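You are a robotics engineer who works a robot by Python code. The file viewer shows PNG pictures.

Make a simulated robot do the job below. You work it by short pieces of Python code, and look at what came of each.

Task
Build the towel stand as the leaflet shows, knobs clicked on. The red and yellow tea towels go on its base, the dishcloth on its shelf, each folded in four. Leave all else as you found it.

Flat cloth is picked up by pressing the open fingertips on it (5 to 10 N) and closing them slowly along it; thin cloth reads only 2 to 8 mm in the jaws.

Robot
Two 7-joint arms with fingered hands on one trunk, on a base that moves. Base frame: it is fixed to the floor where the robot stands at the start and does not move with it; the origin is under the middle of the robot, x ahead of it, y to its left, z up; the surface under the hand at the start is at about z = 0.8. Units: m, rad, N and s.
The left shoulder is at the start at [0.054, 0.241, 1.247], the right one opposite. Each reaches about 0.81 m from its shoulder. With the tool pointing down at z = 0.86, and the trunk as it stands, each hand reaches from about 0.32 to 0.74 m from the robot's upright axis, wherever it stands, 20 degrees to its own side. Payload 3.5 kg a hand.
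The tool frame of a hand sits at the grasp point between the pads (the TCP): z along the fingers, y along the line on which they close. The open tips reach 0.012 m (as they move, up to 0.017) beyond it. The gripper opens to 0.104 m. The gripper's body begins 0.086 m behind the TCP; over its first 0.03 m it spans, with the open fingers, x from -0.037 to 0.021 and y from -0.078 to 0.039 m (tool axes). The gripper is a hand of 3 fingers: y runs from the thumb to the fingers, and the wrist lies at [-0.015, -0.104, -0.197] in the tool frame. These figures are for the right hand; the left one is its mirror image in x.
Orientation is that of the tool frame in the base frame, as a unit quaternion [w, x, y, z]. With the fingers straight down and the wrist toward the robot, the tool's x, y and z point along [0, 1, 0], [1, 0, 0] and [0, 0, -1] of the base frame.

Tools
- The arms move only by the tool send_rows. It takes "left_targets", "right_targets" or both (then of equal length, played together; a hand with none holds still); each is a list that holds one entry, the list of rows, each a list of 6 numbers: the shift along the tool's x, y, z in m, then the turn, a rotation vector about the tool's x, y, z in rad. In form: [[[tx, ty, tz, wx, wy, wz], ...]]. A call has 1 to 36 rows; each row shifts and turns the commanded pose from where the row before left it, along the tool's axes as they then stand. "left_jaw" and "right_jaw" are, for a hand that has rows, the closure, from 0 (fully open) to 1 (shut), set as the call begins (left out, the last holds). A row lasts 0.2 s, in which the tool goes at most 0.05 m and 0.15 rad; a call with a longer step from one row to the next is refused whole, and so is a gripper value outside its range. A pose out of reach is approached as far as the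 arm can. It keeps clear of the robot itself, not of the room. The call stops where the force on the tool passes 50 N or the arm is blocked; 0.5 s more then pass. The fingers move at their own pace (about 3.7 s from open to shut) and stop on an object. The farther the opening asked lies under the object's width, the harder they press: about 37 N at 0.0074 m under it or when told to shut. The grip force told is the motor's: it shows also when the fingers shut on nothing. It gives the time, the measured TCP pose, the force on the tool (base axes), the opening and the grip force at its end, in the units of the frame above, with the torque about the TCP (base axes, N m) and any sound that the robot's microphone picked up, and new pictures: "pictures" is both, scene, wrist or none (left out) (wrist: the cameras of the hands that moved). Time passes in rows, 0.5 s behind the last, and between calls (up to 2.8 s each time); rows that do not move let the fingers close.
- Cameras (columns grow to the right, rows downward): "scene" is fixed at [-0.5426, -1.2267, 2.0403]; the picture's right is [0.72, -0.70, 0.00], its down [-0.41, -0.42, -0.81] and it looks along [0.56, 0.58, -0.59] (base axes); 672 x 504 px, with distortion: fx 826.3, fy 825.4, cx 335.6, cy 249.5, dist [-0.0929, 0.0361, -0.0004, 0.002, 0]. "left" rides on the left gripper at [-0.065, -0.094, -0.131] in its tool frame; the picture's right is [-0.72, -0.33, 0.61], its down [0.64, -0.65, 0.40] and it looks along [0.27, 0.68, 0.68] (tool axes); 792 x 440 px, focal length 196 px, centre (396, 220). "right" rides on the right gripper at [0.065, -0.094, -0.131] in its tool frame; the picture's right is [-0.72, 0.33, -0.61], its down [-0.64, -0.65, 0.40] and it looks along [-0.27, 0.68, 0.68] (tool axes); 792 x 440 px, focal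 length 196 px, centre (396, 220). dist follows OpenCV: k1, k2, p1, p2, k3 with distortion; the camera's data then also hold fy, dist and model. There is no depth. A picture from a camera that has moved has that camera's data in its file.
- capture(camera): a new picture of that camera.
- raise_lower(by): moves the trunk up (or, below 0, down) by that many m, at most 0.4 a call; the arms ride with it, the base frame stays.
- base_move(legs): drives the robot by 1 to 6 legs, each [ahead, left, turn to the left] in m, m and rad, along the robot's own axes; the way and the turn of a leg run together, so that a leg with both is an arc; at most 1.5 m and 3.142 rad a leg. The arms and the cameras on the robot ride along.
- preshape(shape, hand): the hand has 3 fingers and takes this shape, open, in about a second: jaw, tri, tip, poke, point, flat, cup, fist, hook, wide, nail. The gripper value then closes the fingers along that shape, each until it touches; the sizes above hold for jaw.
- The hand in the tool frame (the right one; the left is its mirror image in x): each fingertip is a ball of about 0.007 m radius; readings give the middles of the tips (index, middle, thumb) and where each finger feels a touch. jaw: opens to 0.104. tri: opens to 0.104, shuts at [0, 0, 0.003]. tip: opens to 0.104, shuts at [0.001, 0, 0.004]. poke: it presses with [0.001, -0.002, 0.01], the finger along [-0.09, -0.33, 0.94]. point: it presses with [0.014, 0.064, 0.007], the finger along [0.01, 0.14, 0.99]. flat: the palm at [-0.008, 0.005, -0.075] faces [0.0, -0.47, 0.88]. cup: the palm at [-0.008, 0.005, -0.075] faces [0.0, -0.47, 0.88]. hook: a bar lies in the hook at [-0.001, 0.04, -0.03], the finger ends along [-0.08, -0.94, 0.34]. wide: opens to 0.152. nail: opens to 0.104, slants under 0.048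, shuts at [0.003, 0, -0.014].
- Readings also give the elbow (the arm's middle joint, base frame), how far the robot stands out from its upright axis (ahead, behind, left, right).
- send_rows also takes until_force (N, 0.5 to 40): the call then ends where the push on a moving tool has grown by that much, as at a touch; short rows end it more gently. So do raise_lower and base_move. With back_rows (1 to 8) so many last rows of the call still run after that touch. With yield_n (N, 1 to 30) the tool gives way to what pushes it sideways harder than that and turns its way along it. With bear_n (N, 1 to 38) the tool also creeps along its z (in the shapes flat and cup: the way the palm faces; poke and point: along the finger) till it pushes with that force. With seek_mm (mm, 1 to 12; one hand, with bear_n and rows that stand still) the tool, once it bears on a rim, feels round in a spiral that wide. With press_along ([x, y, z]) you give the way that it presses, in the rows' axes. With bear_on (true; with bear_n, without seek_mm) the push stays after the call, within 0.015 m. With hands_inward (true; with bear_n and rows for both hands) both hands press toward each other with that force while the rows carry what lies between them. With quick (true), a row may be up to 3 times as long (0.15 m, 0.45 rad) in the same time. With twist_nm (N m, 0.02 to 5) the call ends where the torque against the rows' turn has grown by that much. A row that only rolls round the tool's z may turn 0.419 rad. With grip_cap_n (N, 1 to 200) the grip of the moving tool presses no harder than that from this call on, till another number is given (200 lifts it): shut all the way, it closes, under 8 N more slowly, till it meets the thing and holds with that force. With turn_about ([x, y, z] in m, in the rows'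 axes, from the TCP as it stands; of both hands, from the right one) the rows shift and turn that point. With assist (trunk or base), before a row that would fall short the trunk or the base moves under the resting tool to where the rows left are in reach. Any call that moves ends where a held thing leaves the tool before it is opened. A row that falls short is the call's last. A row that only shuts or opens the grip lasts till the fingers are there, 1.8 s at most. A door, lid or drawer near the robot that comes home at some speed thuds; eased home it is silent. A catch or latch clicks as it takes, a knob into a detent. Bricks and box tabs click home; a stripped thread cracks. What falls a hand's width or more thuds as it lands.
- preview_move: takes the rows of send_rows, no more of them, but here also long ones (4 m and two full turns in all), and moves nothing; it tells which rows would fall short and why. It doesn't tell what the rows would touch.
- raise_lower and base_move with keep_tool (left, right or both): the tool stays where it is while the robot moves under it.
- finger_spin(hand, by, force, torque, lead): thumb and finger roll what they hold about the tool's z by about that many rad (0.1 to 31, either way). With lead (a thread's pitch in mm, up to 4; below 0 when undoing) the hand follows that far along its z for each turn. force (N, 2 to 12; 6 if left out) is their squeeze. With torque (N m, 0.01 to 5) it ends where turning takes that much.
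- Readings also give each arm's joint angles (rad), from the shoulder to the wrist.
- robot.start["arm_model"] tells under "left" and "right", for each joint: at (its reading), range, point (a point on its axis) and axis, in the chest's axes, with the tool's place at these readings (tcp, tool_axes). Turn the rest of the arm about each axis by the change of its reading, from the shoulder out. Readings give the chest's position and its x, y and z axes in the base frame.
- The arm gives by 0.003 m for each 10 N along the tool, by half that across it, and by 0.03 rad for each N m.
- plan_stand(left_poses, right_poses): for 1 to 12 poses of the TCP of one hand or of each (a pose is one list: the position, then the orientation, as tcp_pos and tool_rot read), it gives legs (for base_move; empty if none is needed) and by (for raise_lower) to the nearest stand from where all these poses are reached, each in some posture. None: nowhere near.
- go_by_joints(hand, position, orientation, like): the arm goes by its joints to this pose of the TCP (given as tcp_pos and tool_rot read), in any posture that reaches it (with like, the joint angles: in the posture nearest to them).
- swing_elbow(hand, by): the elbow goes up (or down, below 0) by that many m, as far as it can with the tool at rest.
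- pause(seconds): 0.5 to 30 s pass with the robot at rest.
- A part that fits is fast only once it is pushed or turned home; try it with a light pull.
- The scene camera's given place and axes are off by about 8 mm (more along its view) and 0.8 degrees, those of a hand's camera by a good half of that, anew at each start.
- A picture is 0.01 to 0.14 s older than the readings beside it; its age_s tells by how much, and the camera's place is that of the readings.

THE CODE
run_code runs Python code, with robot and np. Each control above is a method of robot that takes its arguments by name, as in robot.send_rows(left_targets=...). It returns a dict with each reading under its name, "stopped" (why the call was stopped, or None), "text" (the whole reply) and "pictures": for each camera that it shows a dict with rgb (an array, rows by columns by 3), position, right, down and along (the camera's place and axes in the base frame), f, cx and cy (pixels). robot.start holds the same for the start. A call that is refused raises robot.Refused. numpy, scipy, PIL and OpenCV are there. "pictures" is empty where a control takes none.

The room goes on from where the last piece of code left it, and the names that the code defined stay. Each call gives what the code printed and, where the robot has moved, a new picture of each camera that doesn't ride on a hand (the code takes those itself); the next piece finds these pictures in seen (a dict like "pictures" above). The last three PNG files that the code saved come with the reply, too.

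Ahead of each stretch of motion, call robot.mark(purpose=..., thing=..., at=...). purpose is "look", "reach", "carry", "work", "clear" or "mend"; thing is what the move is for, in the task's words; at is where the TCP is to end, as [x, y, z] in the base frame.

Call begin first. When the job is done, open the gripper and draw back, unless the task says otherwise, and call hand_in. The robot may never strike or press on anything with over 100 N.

Request:
begin()

```text
The code runs in /workdir/runs/start0.
time: 0.0
left_tcp_pos: [0.5428, 0.114, 1.1753]
left_tool_rot: [-0.001, 0.707, 0.707, -0.001]
left_wrist_force: [0.0, 0.0, 0.0]
left_ft_torque: [0.0, 0.0, 0.0]
left_width: 0.1036
left_grip_force: 0.0
left_shape: jaw
left_fingertips: [[-0.0058, 0.0583, 0.0029], [0.011, 0.0591, 0.0043], [-0.0003, -0.0587, 0.0024]]
left_joint angles: [1.705, 0.511, -1.204, 1.735, 1.063, -1.686, 1.094]
left_elbow: [0.33, 0.365, 1.268]
right_tcp_pos: [0.3823, -0.2767, 0.9912]
right_tool_rot: [0.0, 0.707, 0.708, 0.0]
right_wrist_force: [0.0, 0.0, 0.0]
right_ft_torque: [0.0, 0.0, 0.0]
right_width: 0.1036
right_grip_force: 0.1
right_shape: jaw
right_fingertips: [[0.0061, 0.0586, 0.0029], [-0.0116, 0.0596, 0.0042], [0.0002, -0.0587, 0.0024]]
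right_joint angles: [0.19, 0.55, 0.012, 2.506, 0.49, -1.85, 0.445]
right_elbow: [0.107, -0.398, 0.994]
trunk travel left (down, up): [-0.343, 0.411]
robot x, y, heading: [0.0017, 0.0028, -0.003]
stands out: [0.62, 0.24, 0.44, 0.47]
chest position: [0.0344, -0.0, 1.249]
chest axes: [[0.9954, 0.0, -0.0955], [0.0, 1.0, 0.0], [0.0955, 0.0, 0.9954]]
at 0 s; pictures: scene
```

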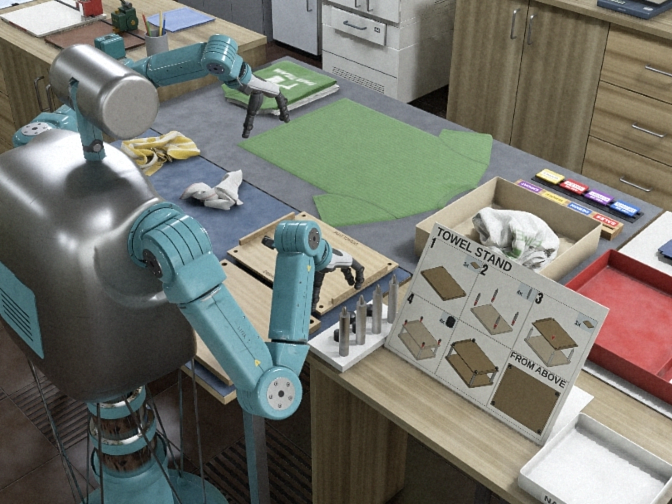

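```python
from PIL import Image
import cv2, os
print(os.getcwd())
print(robot.start.keys())
print(robot.start['pictures'].keys())
sc=robot.capture(camera='scene')
print(sc.keys())
for k,v in sc['pictures']['scene'].items():
    if k!='rgb': print(k,v)
im=sc['pictures']['scene']['rgb']
Image.fromarray(im).resize((1680,1260),Image.LANCZOS).save('scene0.png')
L=robot.capture(camera='left')['pictures']['left']; R=robot.capture(camera='right')['pictures']['right']
Image.fromarray(L['rgb']).resize((1584,880),Image.LANCZOS).save('l0.png')
Image.fromarray(R['rgb']).resize((1584,880),Image.LANCZOS).save('r0.png')
for P in (L,R):
    print({k:v for k,v in P.items() if k!='rgb'})
print(robot.start['arm_model'])
```

```text
/workdir/runs/start0
dict_keys(['stopped', 'text', 'time', 'left_tcp_pos', 'left_tool_rot', 'left_wrist_force', 'left_ft_torque', 'left_width', 'left_grip_force', 'left_shape', 'left_fingertips', 'left_joint angles', 'left_elbow', 'right_tcp_pos', 'right_tool_rot', 'right_wrist_force', 'right_ft_torque', 'right_width', 'right_grip_force', 'right_shape', 'right_fingertips', 'right_joint angles', 'right_elbow', 'trunk travel left (down, up)', 'robot x, y, heading', 'stands out', 'chest position', 'chest axes', 'pictures', 'arm_model'])
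dict_keys(['scene', 'right', 'left'])
dict_keys(['stopped', 'text', 'taken', 'pictures'])
position [-0.5426 -1.2267  2.0403]
right [ 0.717 -0.697  0.   ]
down [-0.4125 -0.4243 -0.8061]
along [ 0.5619  0.578  -0.5918]
f 826.3
cx 335.6
cy 249.5
fy 825.4
dist [-0.0929  0.0361 -0.0004  0.002   0.    ]
model radial
age_s 0.111
{'position': array([0.4495, 0.0489, 1.3075]), 'right': array([-0.327 , -0.7182, -0.6143]), 'down': array([-0.652 ,  0.6419, -0.4035]), 'along': array([ 0.684 ,  0.2687, -0.6781]), 'f': 195.7, 'cx': 396.0, 'cy': 220.0, 'age_s': 0.032}
{'position': array([ 0.2883, -0.212 ,  1.1214]), 'right': array([ 0.3262, -0.7198,  0.6128]), 'down': array([-0.6513, -0.6409, -0.4063]), 'along': array([ 0.6851, -0.2666, -0.6779]), 'f': 195.7, 'cx': 396.0, 'cy': 220.0, 'age_s': 0.042}
{'left': {'at': [1.70571, 0.51173, -1.20428, 1.73433, 1.06256, -1.68581, 1.09397], 'range': [[-1.15192, 2.96706], [-0.40143, 2.56563], [-2.56563, 2.56563], [0.03491, 2.51327], [-2.86234, 2.86234], [-2.00713, 2.00713], [-3.00197, 3.00197]], 'point': [[0.02, 0.1735, 0.0], [0.02, 0.2405, 0.0], [0.0982, 0.2848, 0.0106], [0.2922, 0.3648, 0.0474], [0.3416, 0.2963, 0.0876], [0.3906, 0.1291, 0.1618], [0.4277, 0.1291, 0.1212]], 'axis': [[0.0, -1.0, 0.0], [-0.1346, 0.0, 0.9909], [-0.864, -0.4897, -0.1173], [0.2996, -0.3125, -0.9014], [-0.2587, 0.8828, -0.392], [-0.6565, -0.4584, -0.5991], [-0.6742, 0.0003, 0.7385]], 'slides': [False, False, False, False, False, False, False], 'tcp': [0.5131, 0.114, -0.0248], 'tool_axes': [[0.0006, 1.0, 0.0001], [0.9956, -0.0006, 0.094], [0.094, 0.0, -0.9956]]}, 'right': {'at': [0.18972, 0.54926, 0.01204, 2.50612, 0.48991, -1.8504, 0.44488], 'range': [[-1.15192, 2.96706], [-0.40143, 2.56563], [-2.56563, 2.56563], [0.03491, 2.51327], [-2.86234, 2.86234], [-2.00713, 2.00713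], [-3.00197, 3.00197]], 'point': [[0.02, -0.1735, 0.0], [0.02, -0.2405, 0.0], [0.0346, -0.2878, -0.0758], [0.0967, -0.3983, -0.247], [0.1624, -0.3705, -0.1864], [0.2481, -0.2921, -0.037], [0.2853, -0.2921, -0.0775]], 'axis': [[0.0, -1.0, 0.0], [-0.9821, 0.0, -0.1886], [0.1609, -0.5221, -0.8376], [-0.1103, -0.8528, 0.5104], [0.4527, 0.4141, 0.7897], [0.3191, -0.9022, 0.2902], [0.6753, 0.0016, -0.7375]], 'slides': [False, False, False, False, False, False, False], 'tcp': [0.3709, -0.2767, -0.2233], 'tool_axes': [[-0.0019, 1.0, 0.0004], [0.9954, 0.0018, 0.0954], [0.0954, 0.0006, -0.9954]]}}
at 0 s; pictures: scene0.png, l0.png, r0.png
```

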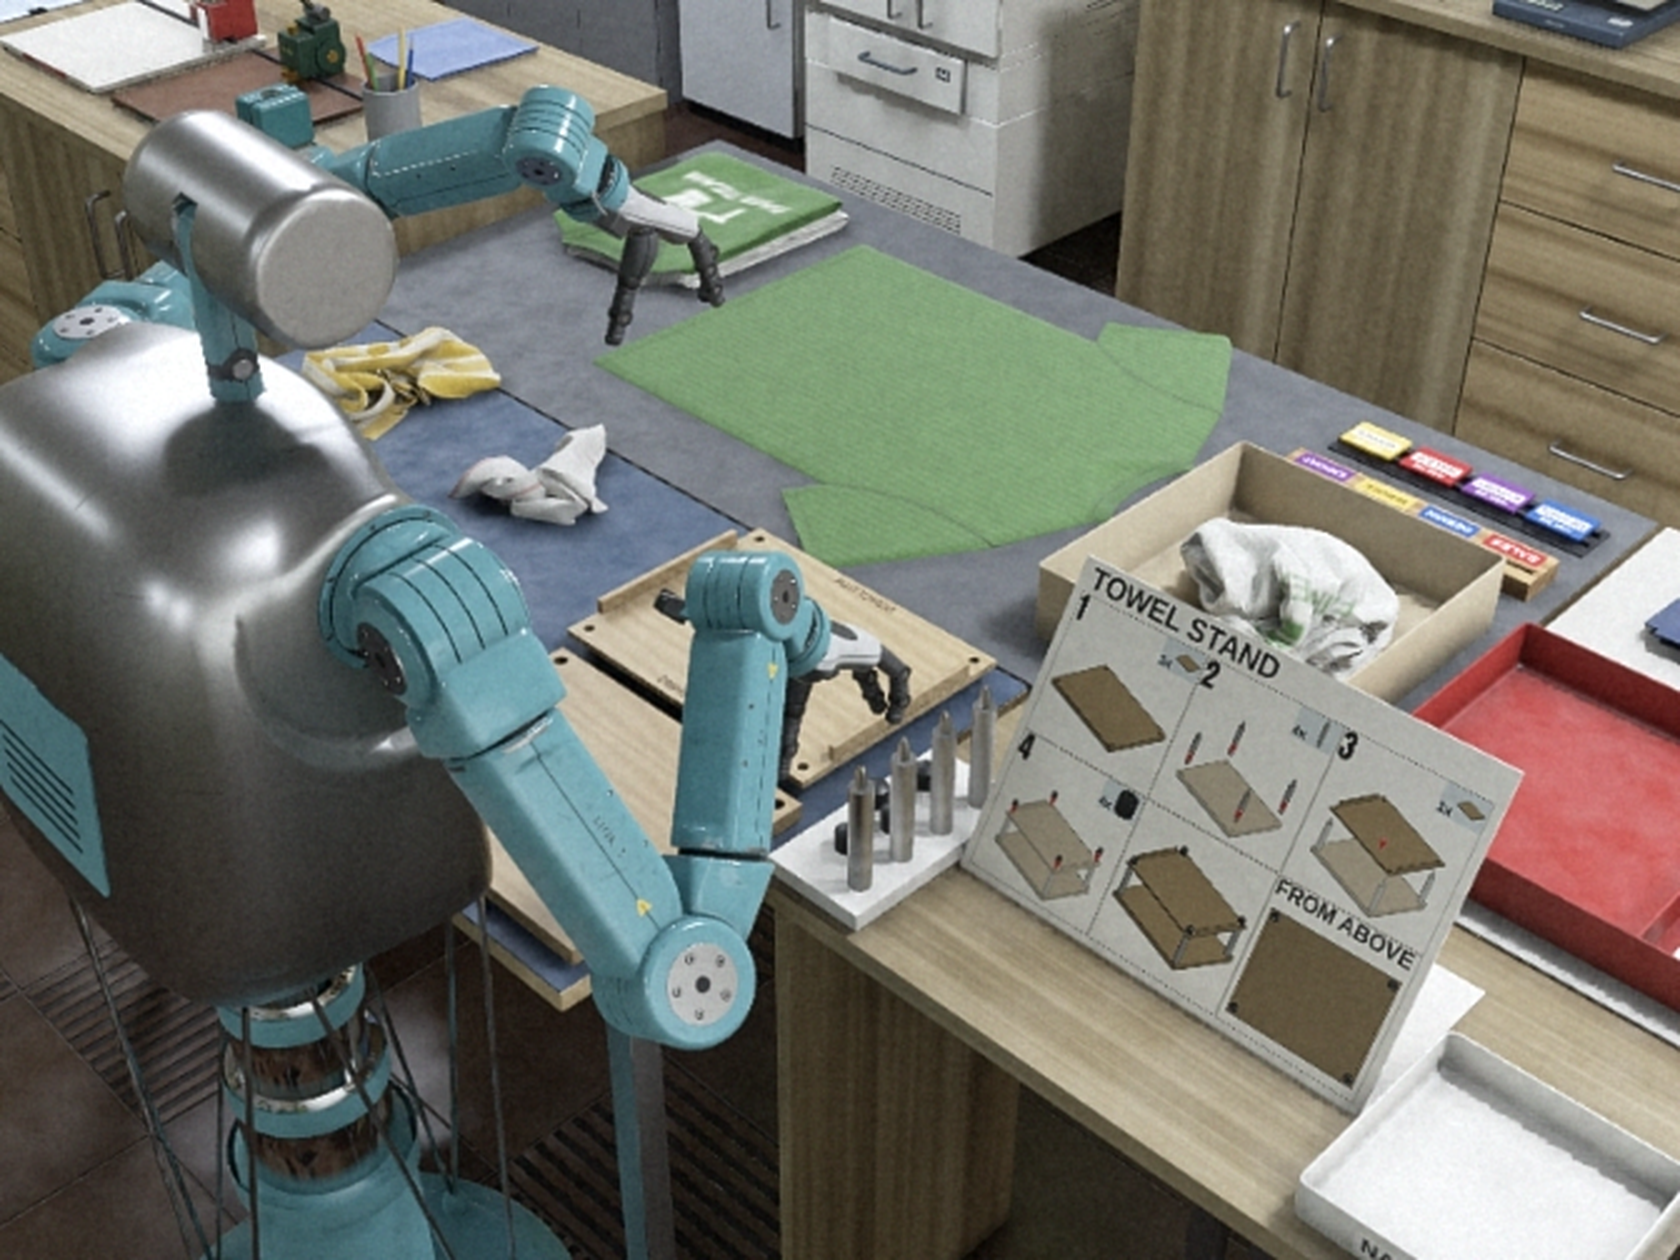

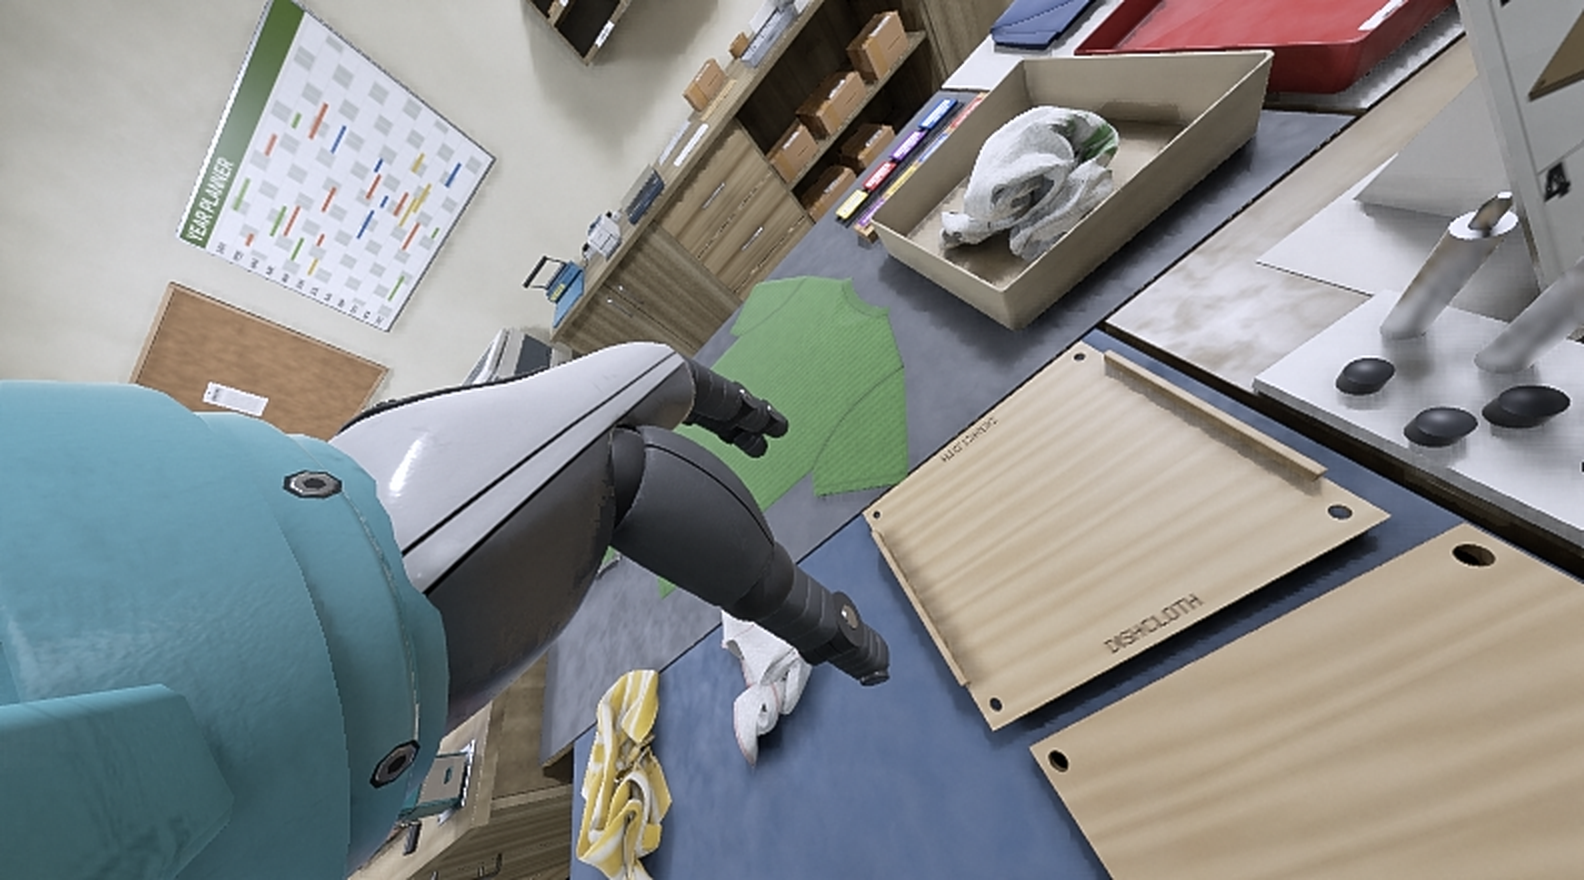

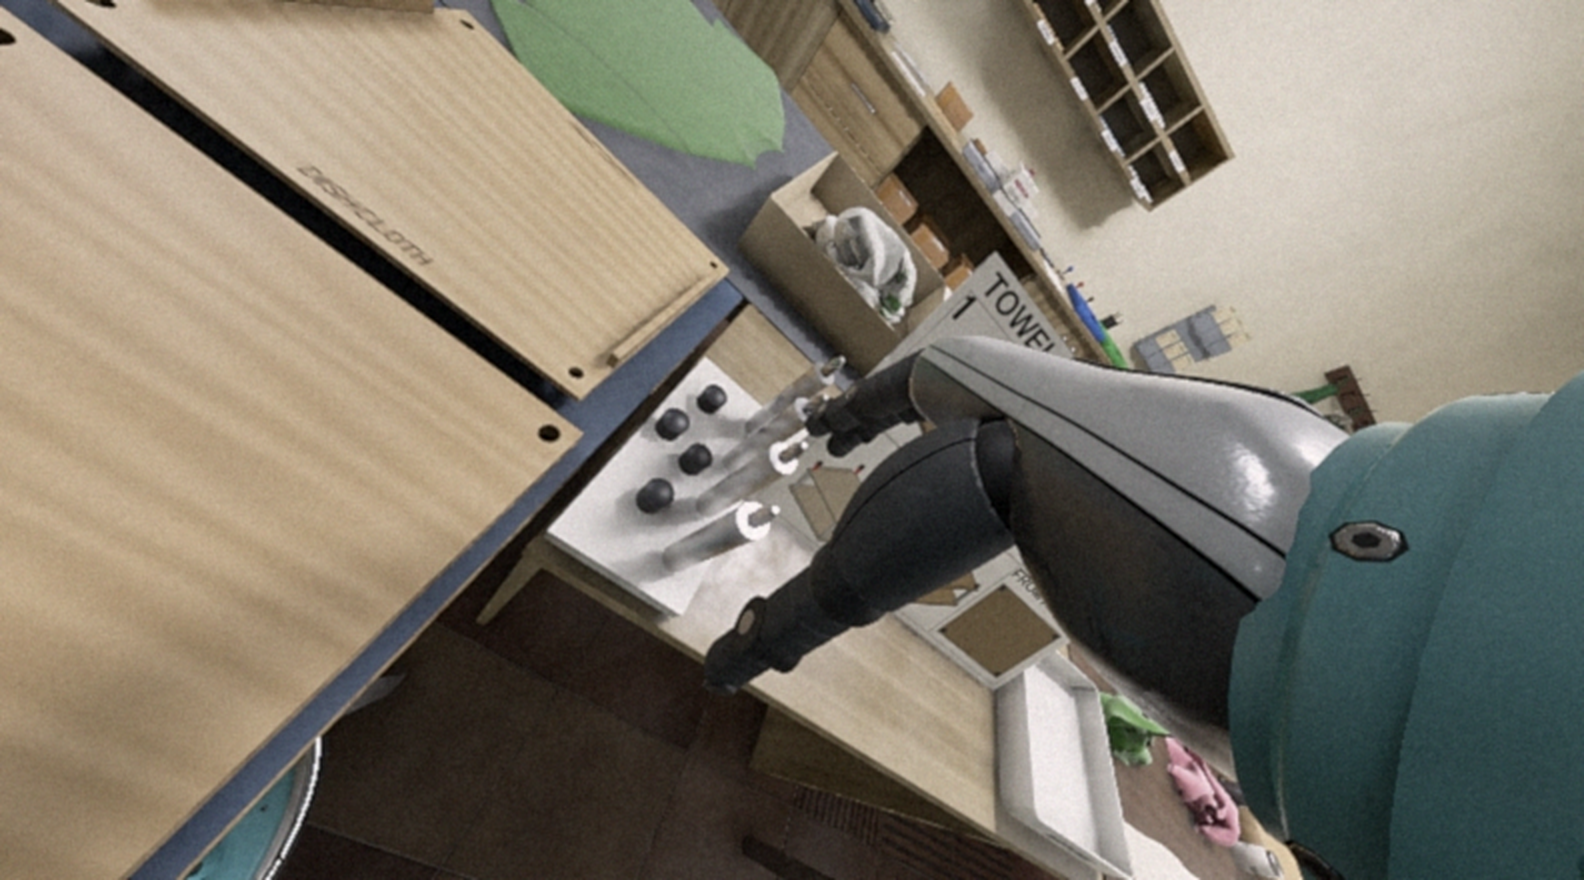

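```python
from scipy.spatial.transform import Rotation as Rot
def cap(c,n=1):
    Ps=[robot.capture(camera=c)['pictures'][c] for i in range(n)]
    P=dict(Ps[-1]); P['rgb']=np.mean([p['rgb'].astype(float) for p in Ps],0).round().astype(np.uint8); return P
S0=cap('scene',8); L0=cap('left',4); R0=cap('right',6)
def crop(P,x0,y0,x1,y1,s,name):
    im=Image.fromarray(P['rgb'][y0:y1,x0:x1]).resize((int((x1-x0)*s),int((y1-y0)*s)),Image.BICUBIC); im.save(name)
crop(S0,380,215,615,450,6,'a.png')
crop(S0,100,110,420,410,4.5,'b.png')
def proj(P,X):
    X=np.atleast_2d(np.array(X,float)); d=X-P['position']
    x=d@P['right']; y=d@P['down']; z=d@P['along']
    x=x/z;y=y/z
    if 'dist' in P:
        k1,k2,p1,p2,k3=P['dist']; r2=x*x+y*y; k=1+k1*r2+k2*r2*r2+k3*r2**3
        x,y=x*k+2*p1*x*y+p2*(r2+2*x*x), y*k+p1*(r2+2*y*y)+2*p2*x*y
    return np.stack([P['f']*x+P['cx'],P.get('fy',P['f'])*y+P['cy']],1), z
def ray(P,u,v):
    x=(u-P['cx'])/P['f']; y=(v-P['cy'])/P.get('fy',P['f'])
    if 'dist' in P:
        K=np.array([[P['f'],0,P['cx']],[0,P['fy'],P['cy']],[0,0,1]])
        x,y=cv2.undistortPoints(np.array([[[u,v]]],float),K,np.array(P['dist'],float)).ravel()
    d=x*np.array(P['right'])+y*np.array(P['down'])+np.array(P['along']); return d/np.linalg.norm(d)
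def onz(P,u,v,z):
    d=ray(P,u,v); p=np.array(P['position']); return p+d*(z-p[2])/d[2]
def tri(obs):
    A=np.zeros((3,3));b=np.zeros(3)
    for P,u,v in obs:
        d=ray(P,u,v);M=np.eye(3)-np.outer(d,d);A+=M;b+=M@P['position']
    X=np.linalg.solve(A,b)
    return X,[np.round(proj(P,X)[0][0]-[u,v],1) for P,u,v in obs]
def ortho(P,x0,x1,y0,y1,z,res=0.001,name=None,grid=0.05,ret=False):
    xs=np.arange(x1,x0,-res); ys=np.arange(y1,y0,-res)
    XX,YY=np.meshgrid(xs,ys,indexing='ij')
    uv,zz=proj(P,np.stack([XX.ravel(),YY.ravel(),np.full(XX.size,z)],1))
    uv[zz<=0]=-10
    m=uv.reshape(XX.shape+(2,)).astype(np.float32)
    o=cv2.remap(P['rgb'],m[...,0],m[...,1],cv2.INTER_CUBIC)
    if ret: return o
    o=o.copy()
    if grid:
        ov=o.copy()
        for x in np.arange(np.ceil(x0/grid)*grid,x1,grid):
            r=int(round((x1-x)/res)); cv2.line(ov,(0,r),(o.shape[1],r),(0,255,255),1)
        for y in np.arange(np.ceil(y0/grid)*grid,y1,grid):
            c=int(round((y1-y)/res)); cv2.line(ov,(c,0),(c,o.shape[0]),(0,255,255),1)
        o=cv2.addWeighted(o,0.7,ov,0.3,0)
        for x in np.arange(np.ceil(x0/grid)*grid,x1,grid):
            r=int(round((x1-x)/res)); cv2.putText(o,'%.2f'%x,(2,r-2),0,0.45,(255,0,0),1)
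        for y in np.arange(np.ceil(y0/grid)*grid,y1,grid):
            c=int(round((y1-y)/res)); cv2.putText(o,'%.2f'%y,(c+2,12),0,0.45,(255,0,0),1)
    if name: Image.fromarray(o).save(name)
    return o
ortho(S0,0.0,1.5,-1.0,1.0,0.8,0.00125,'c.png',0.1);
```

```text
at 0 s; pictures: a.png, b.png, c.png
```

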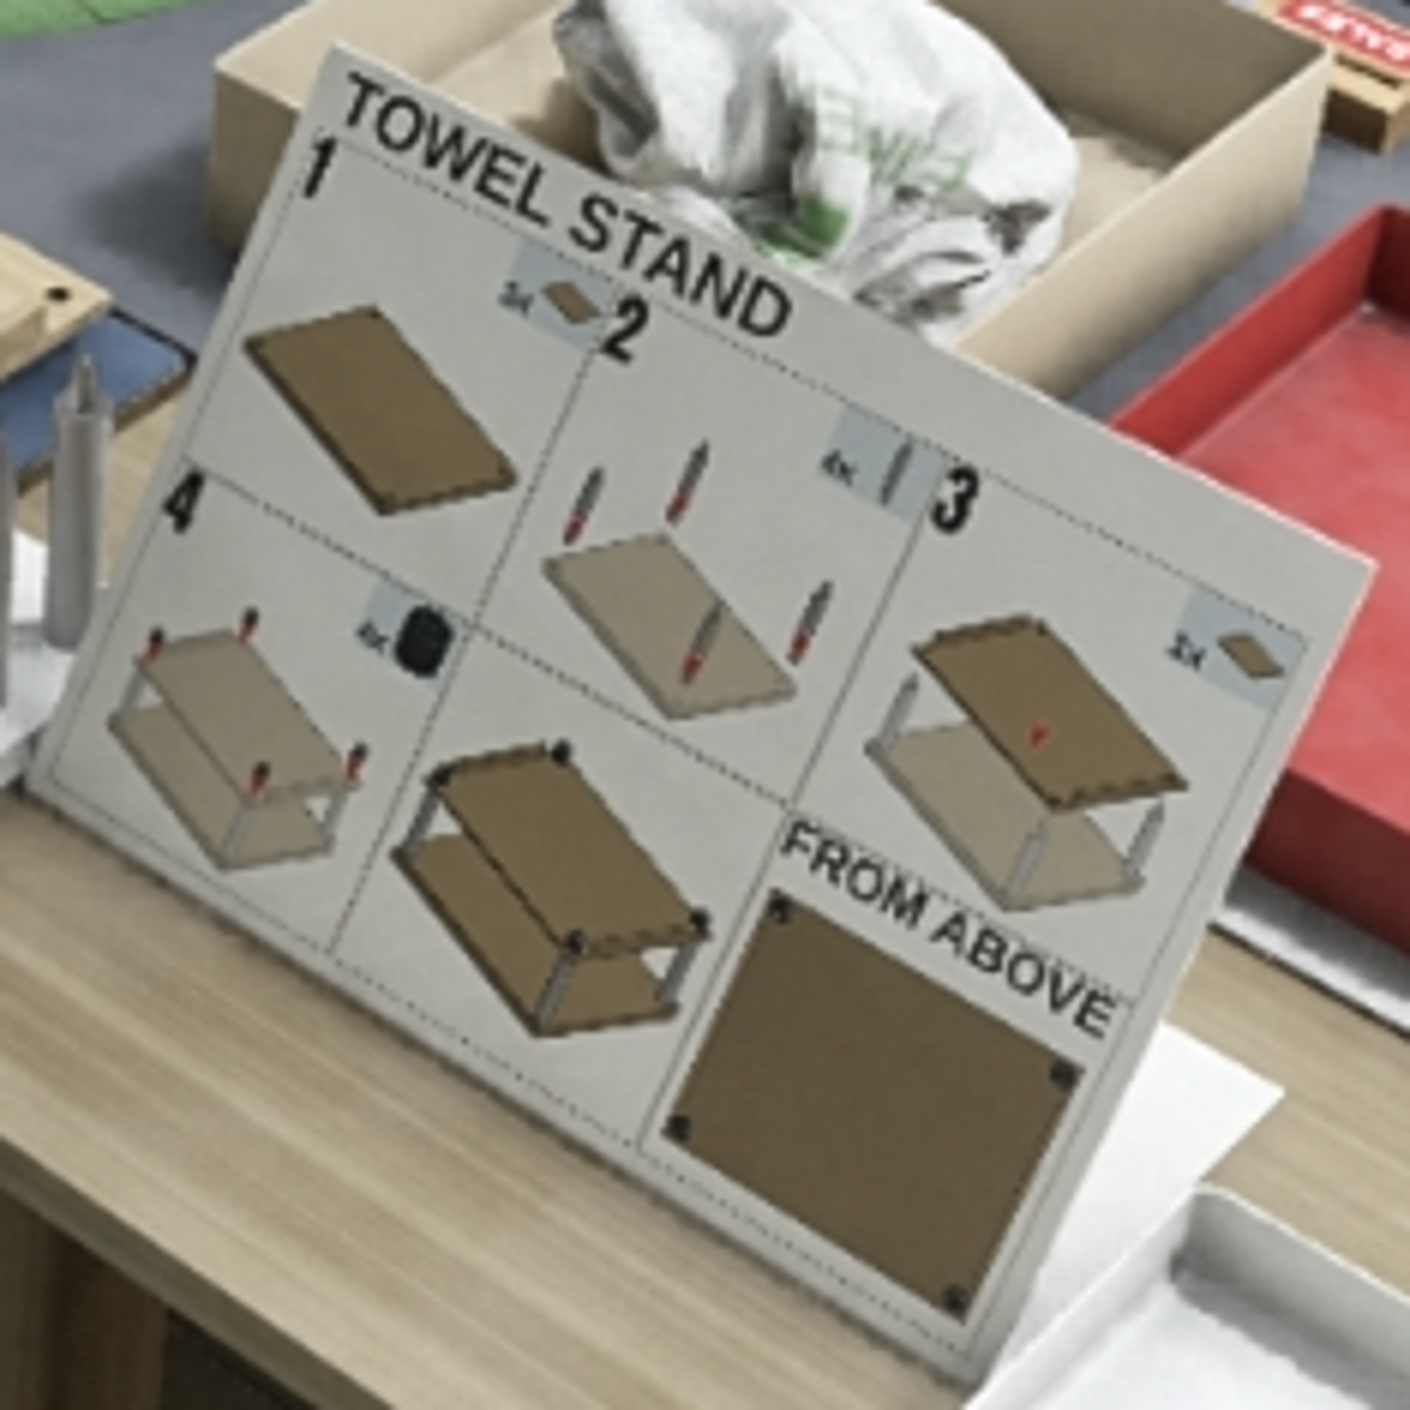

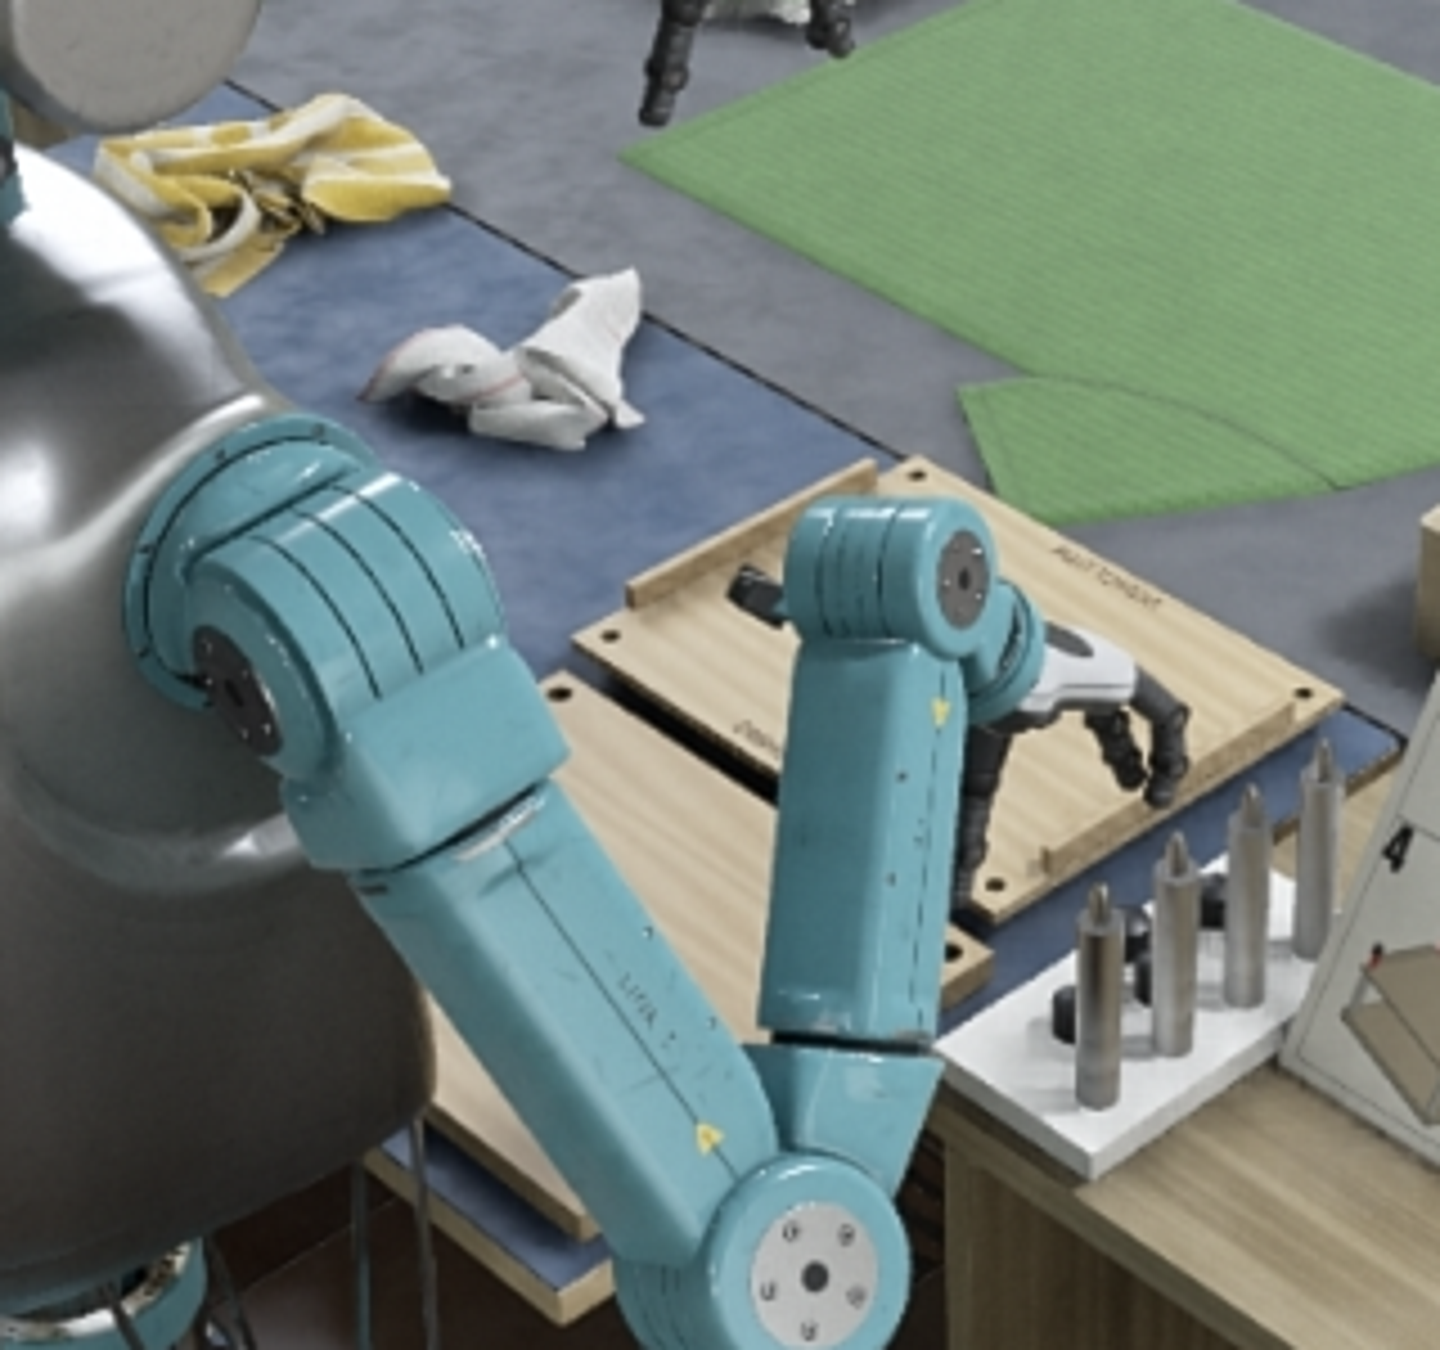

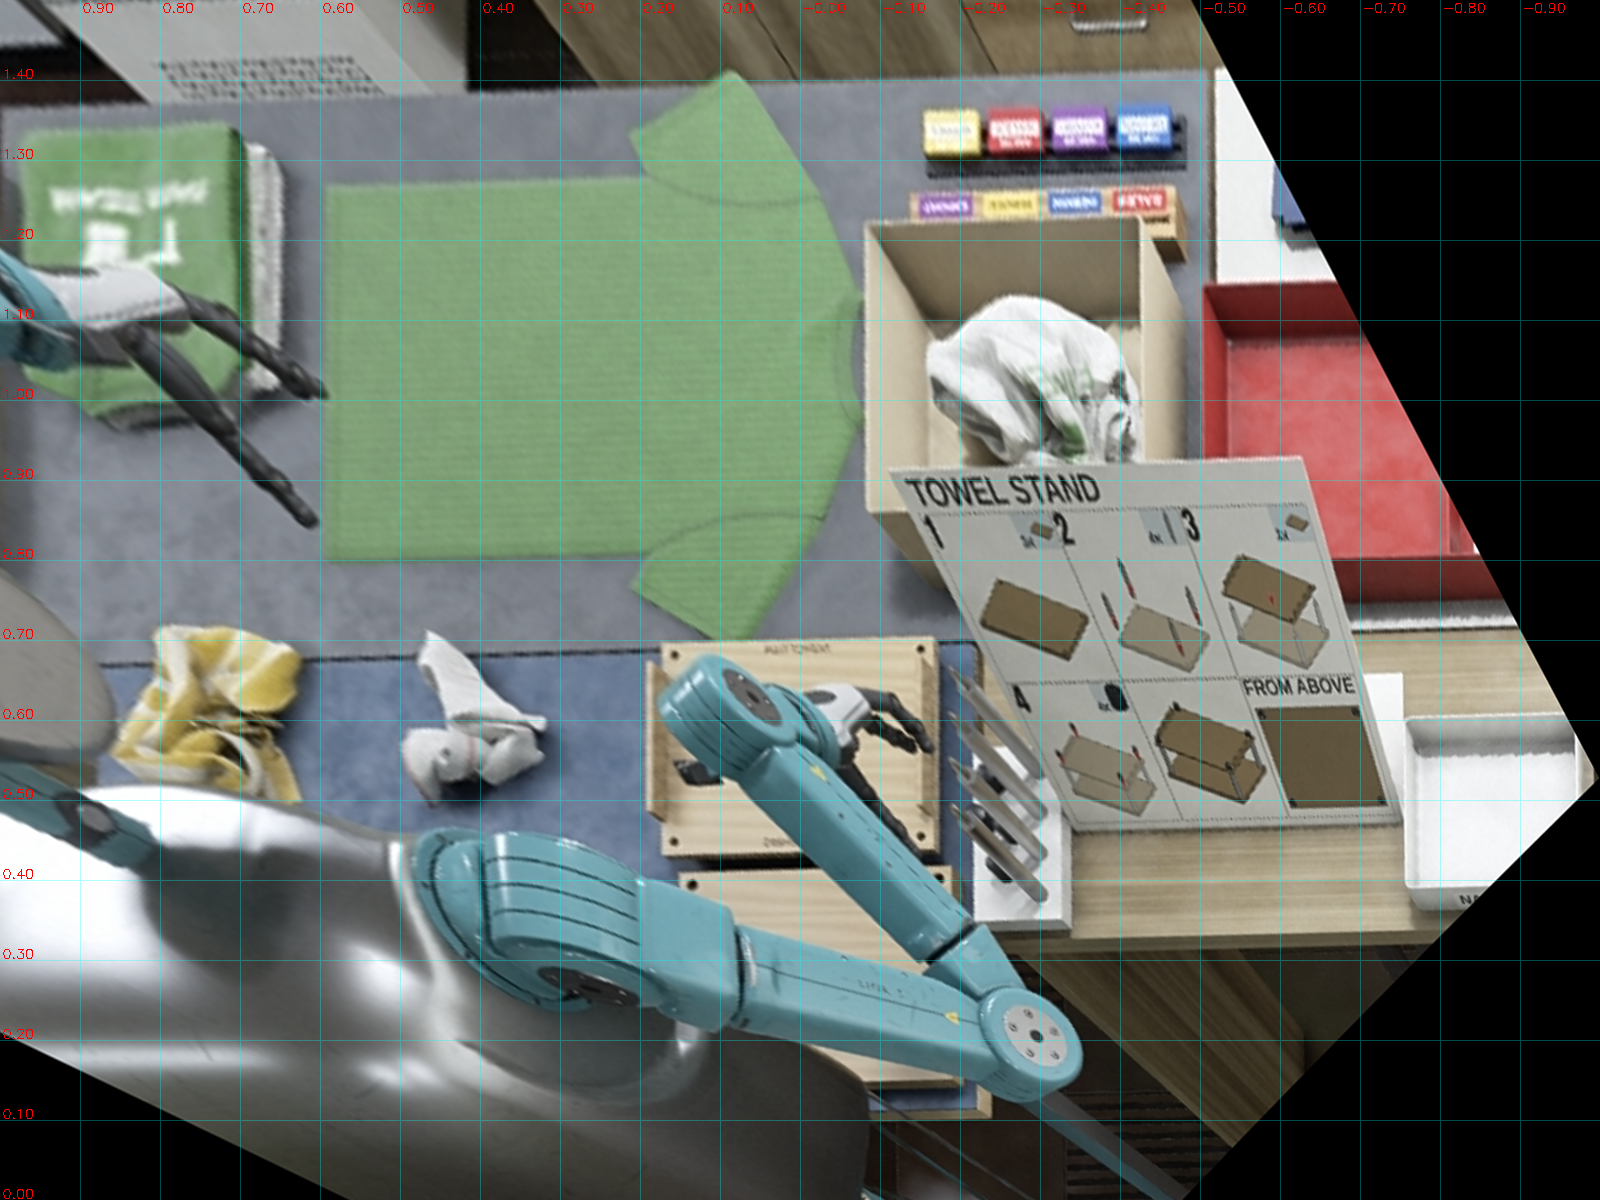

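```python
ortho(L0,0.0,1.0,-0.5,1.1,0.8,0.001,'a.png',0.1);
ortho(R0,0.0,1.0,-0.6,0.6,0.8,0.001,'b.png',0.1);
crop(L0,180,260,480,440,5,'c.png')
```

```text
at 0 s; pictures: a.png, b.png, c.png
```

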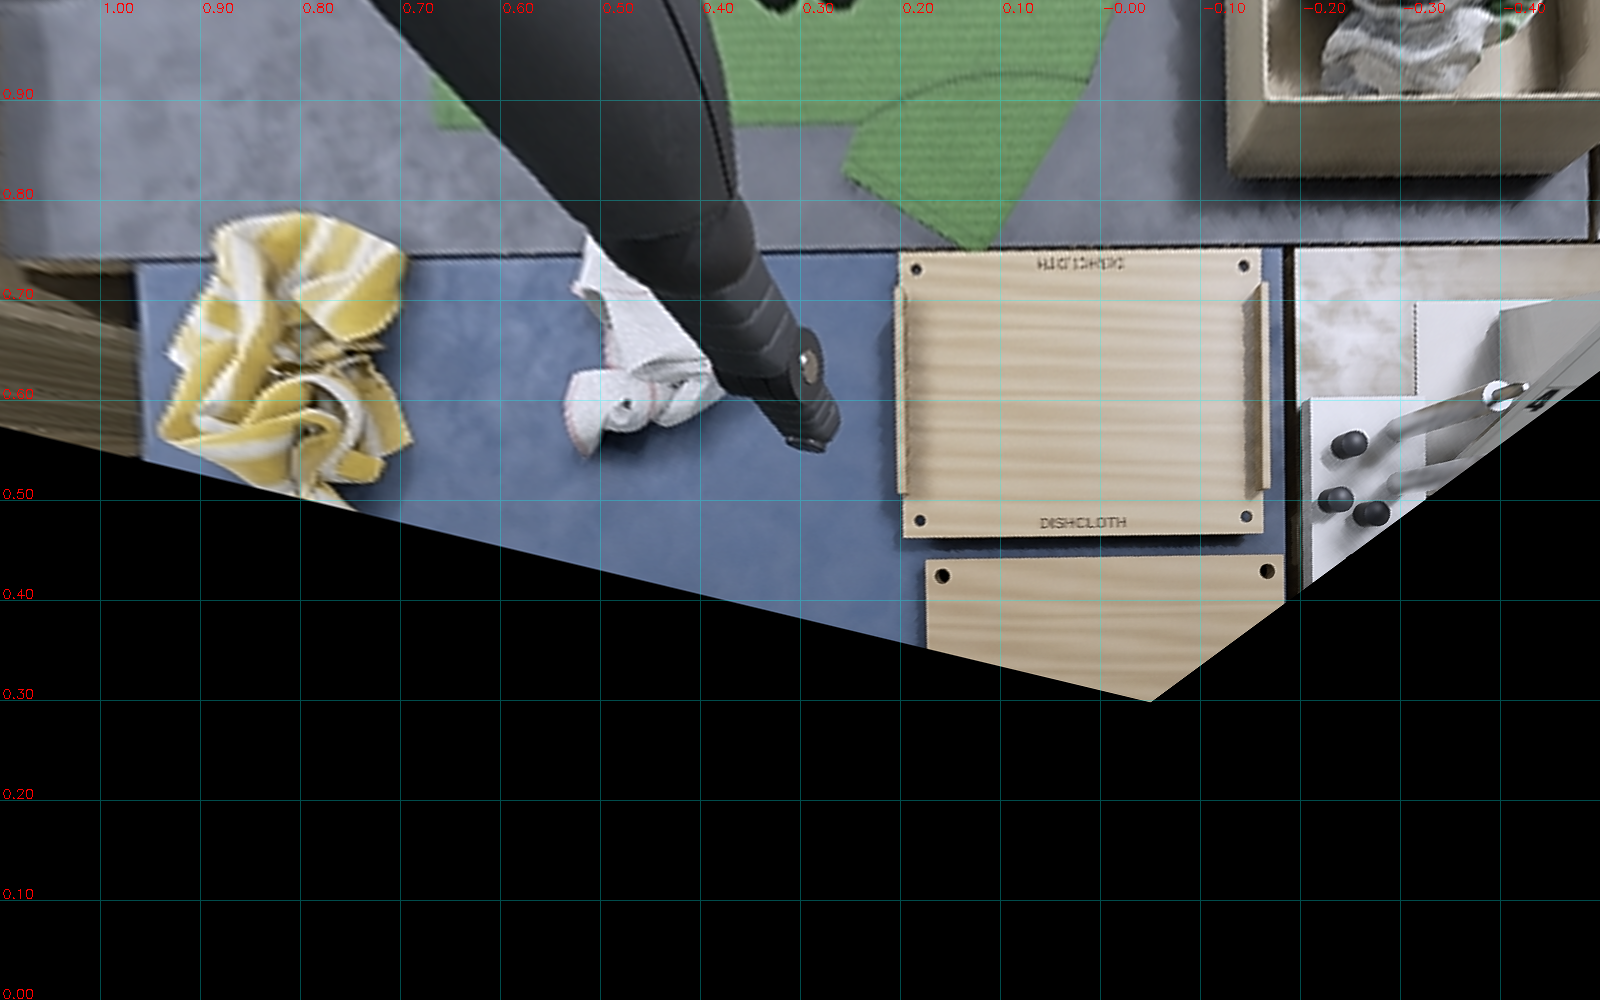

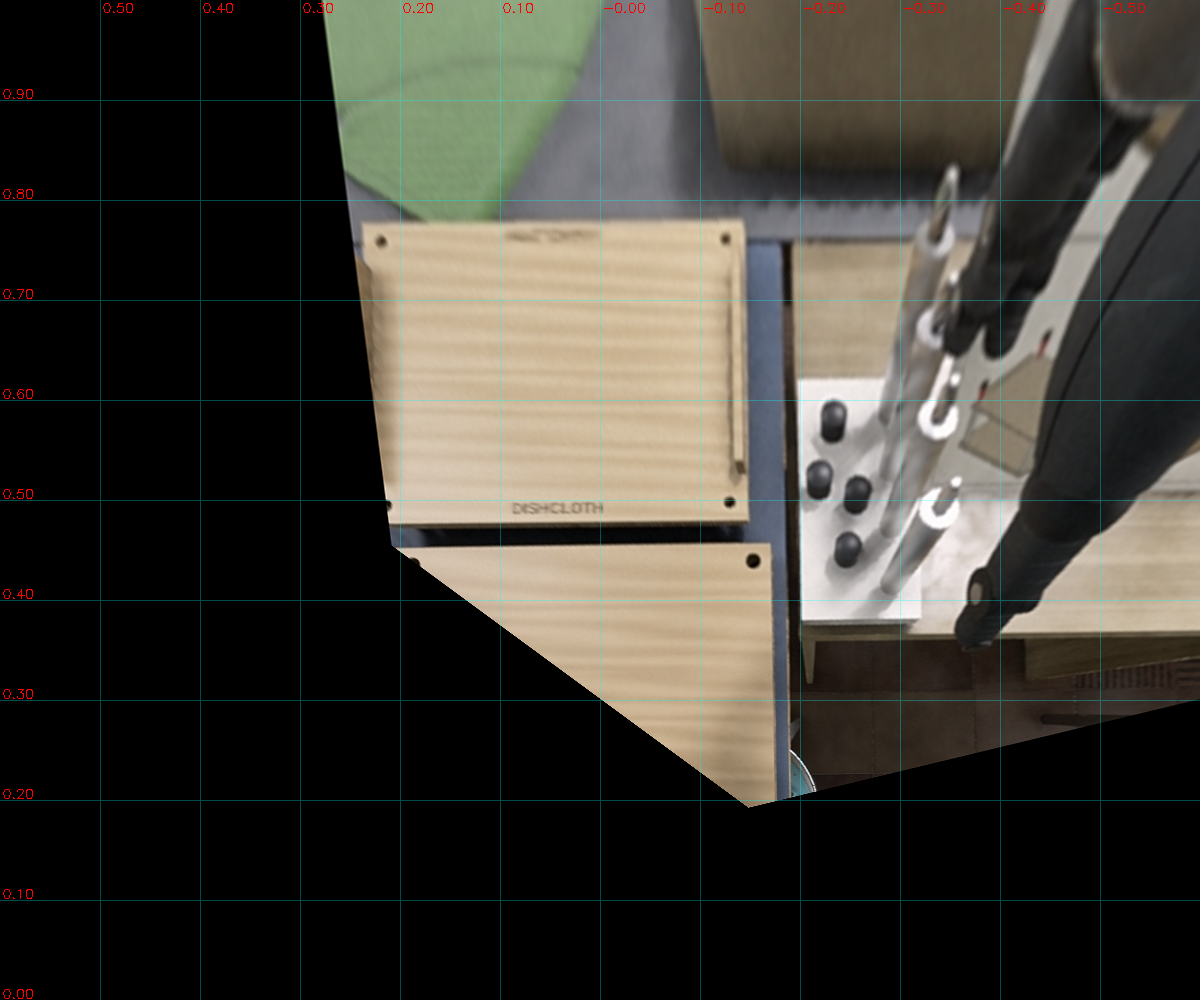

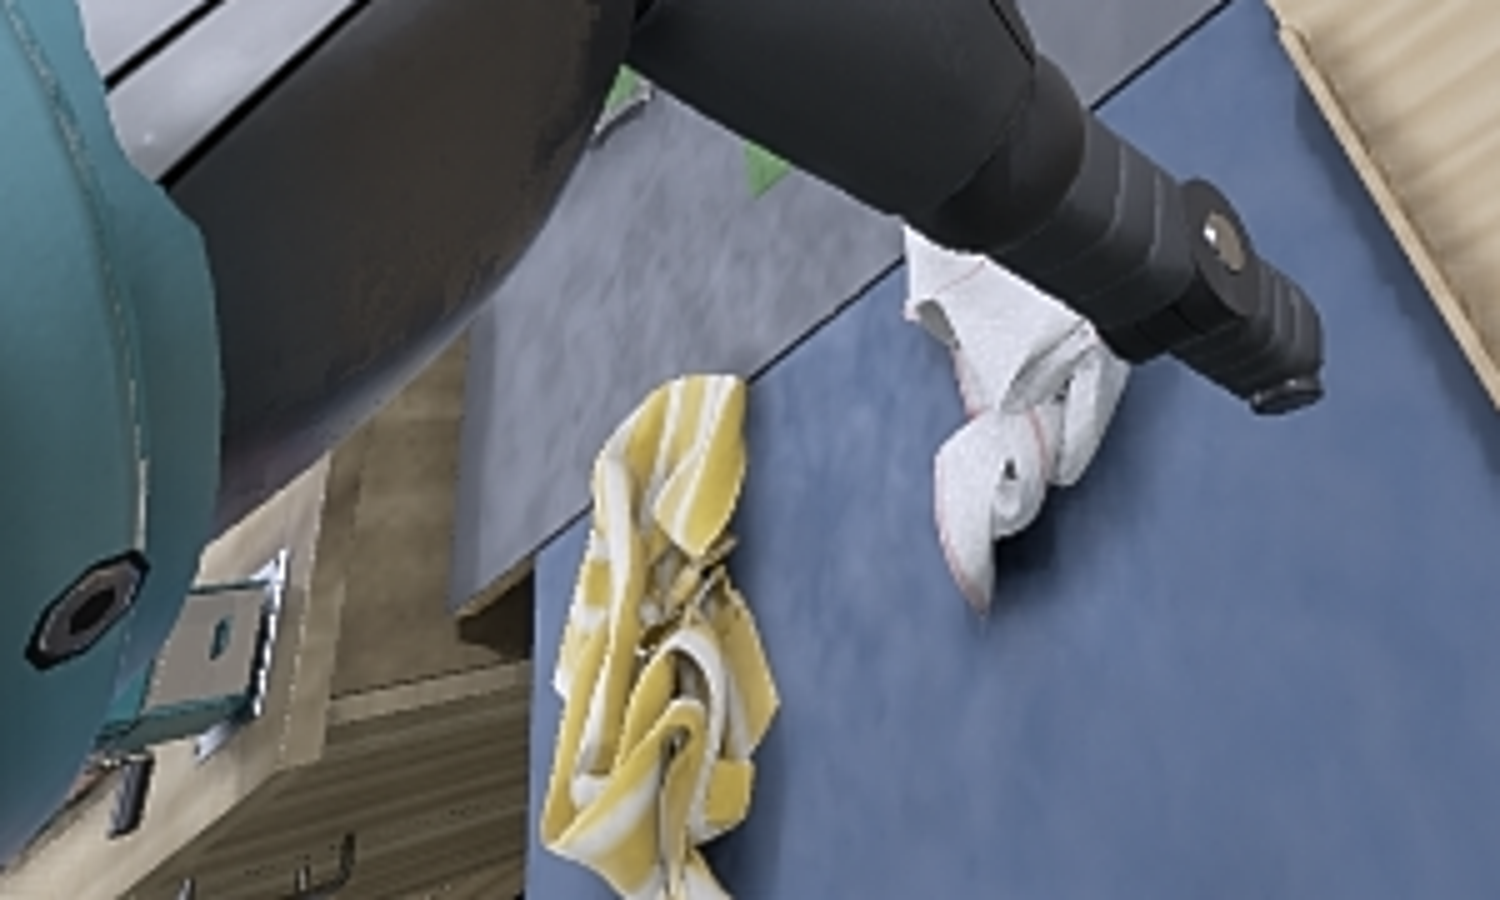

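```python
def gcrop(P,x0,y0,x1,y1,s,name,step=10,marks=None):
    im=cv2.resize(P['rgb'][y0:y1,x0:x1],None,fx=s,fy=s,interpolation=cv2.INTER_CUBIC).copy()
    for x in range(int(np.ceil(x0/step)*step),x1,step):
        c=int((x-x0+0.5)*s); cv2.line(im,(c,0),(c,8),(255,0,0),1); cv2.putText(im,str(x),(c-12,20),0,0.4,(255,0,0),1)
        for y in range(int(np.ceil(y0/step)*step),y1,step):
            r=int((y-y0+0.5)*s); cv2.circle(im,(c,r),1,(0,255,255),-1)
    for y in range(int(np.ceil(y0/step)*step),y1,step):
        r=int((y-y0+0.5)*s); cv2.line(im,(0,r),(8,r),(255,0,0),1); cv2.putText(im,str(y),(10,r+4),0,0.4,(255,0,0),1)
    if marks is not None:
        for u,v in marks: cv2.drawMarker(im,(int((u-x0+0.5)*s),int((v-y0+0.5)*s)),(255,0,255),cv2.MARKER_CROSS,12,1)
    if name: Image.fromarray(im).save(name)
    return im
gcrop(R0,260,160,440,320,8,'a.png');
gcrop(L0,620,80,792,300,6,'b.png');
gcrop(S0,290,260,410,385,10,'c.png');
```

```text
at 0 s; pictures: a.png, b.png, c.png
```

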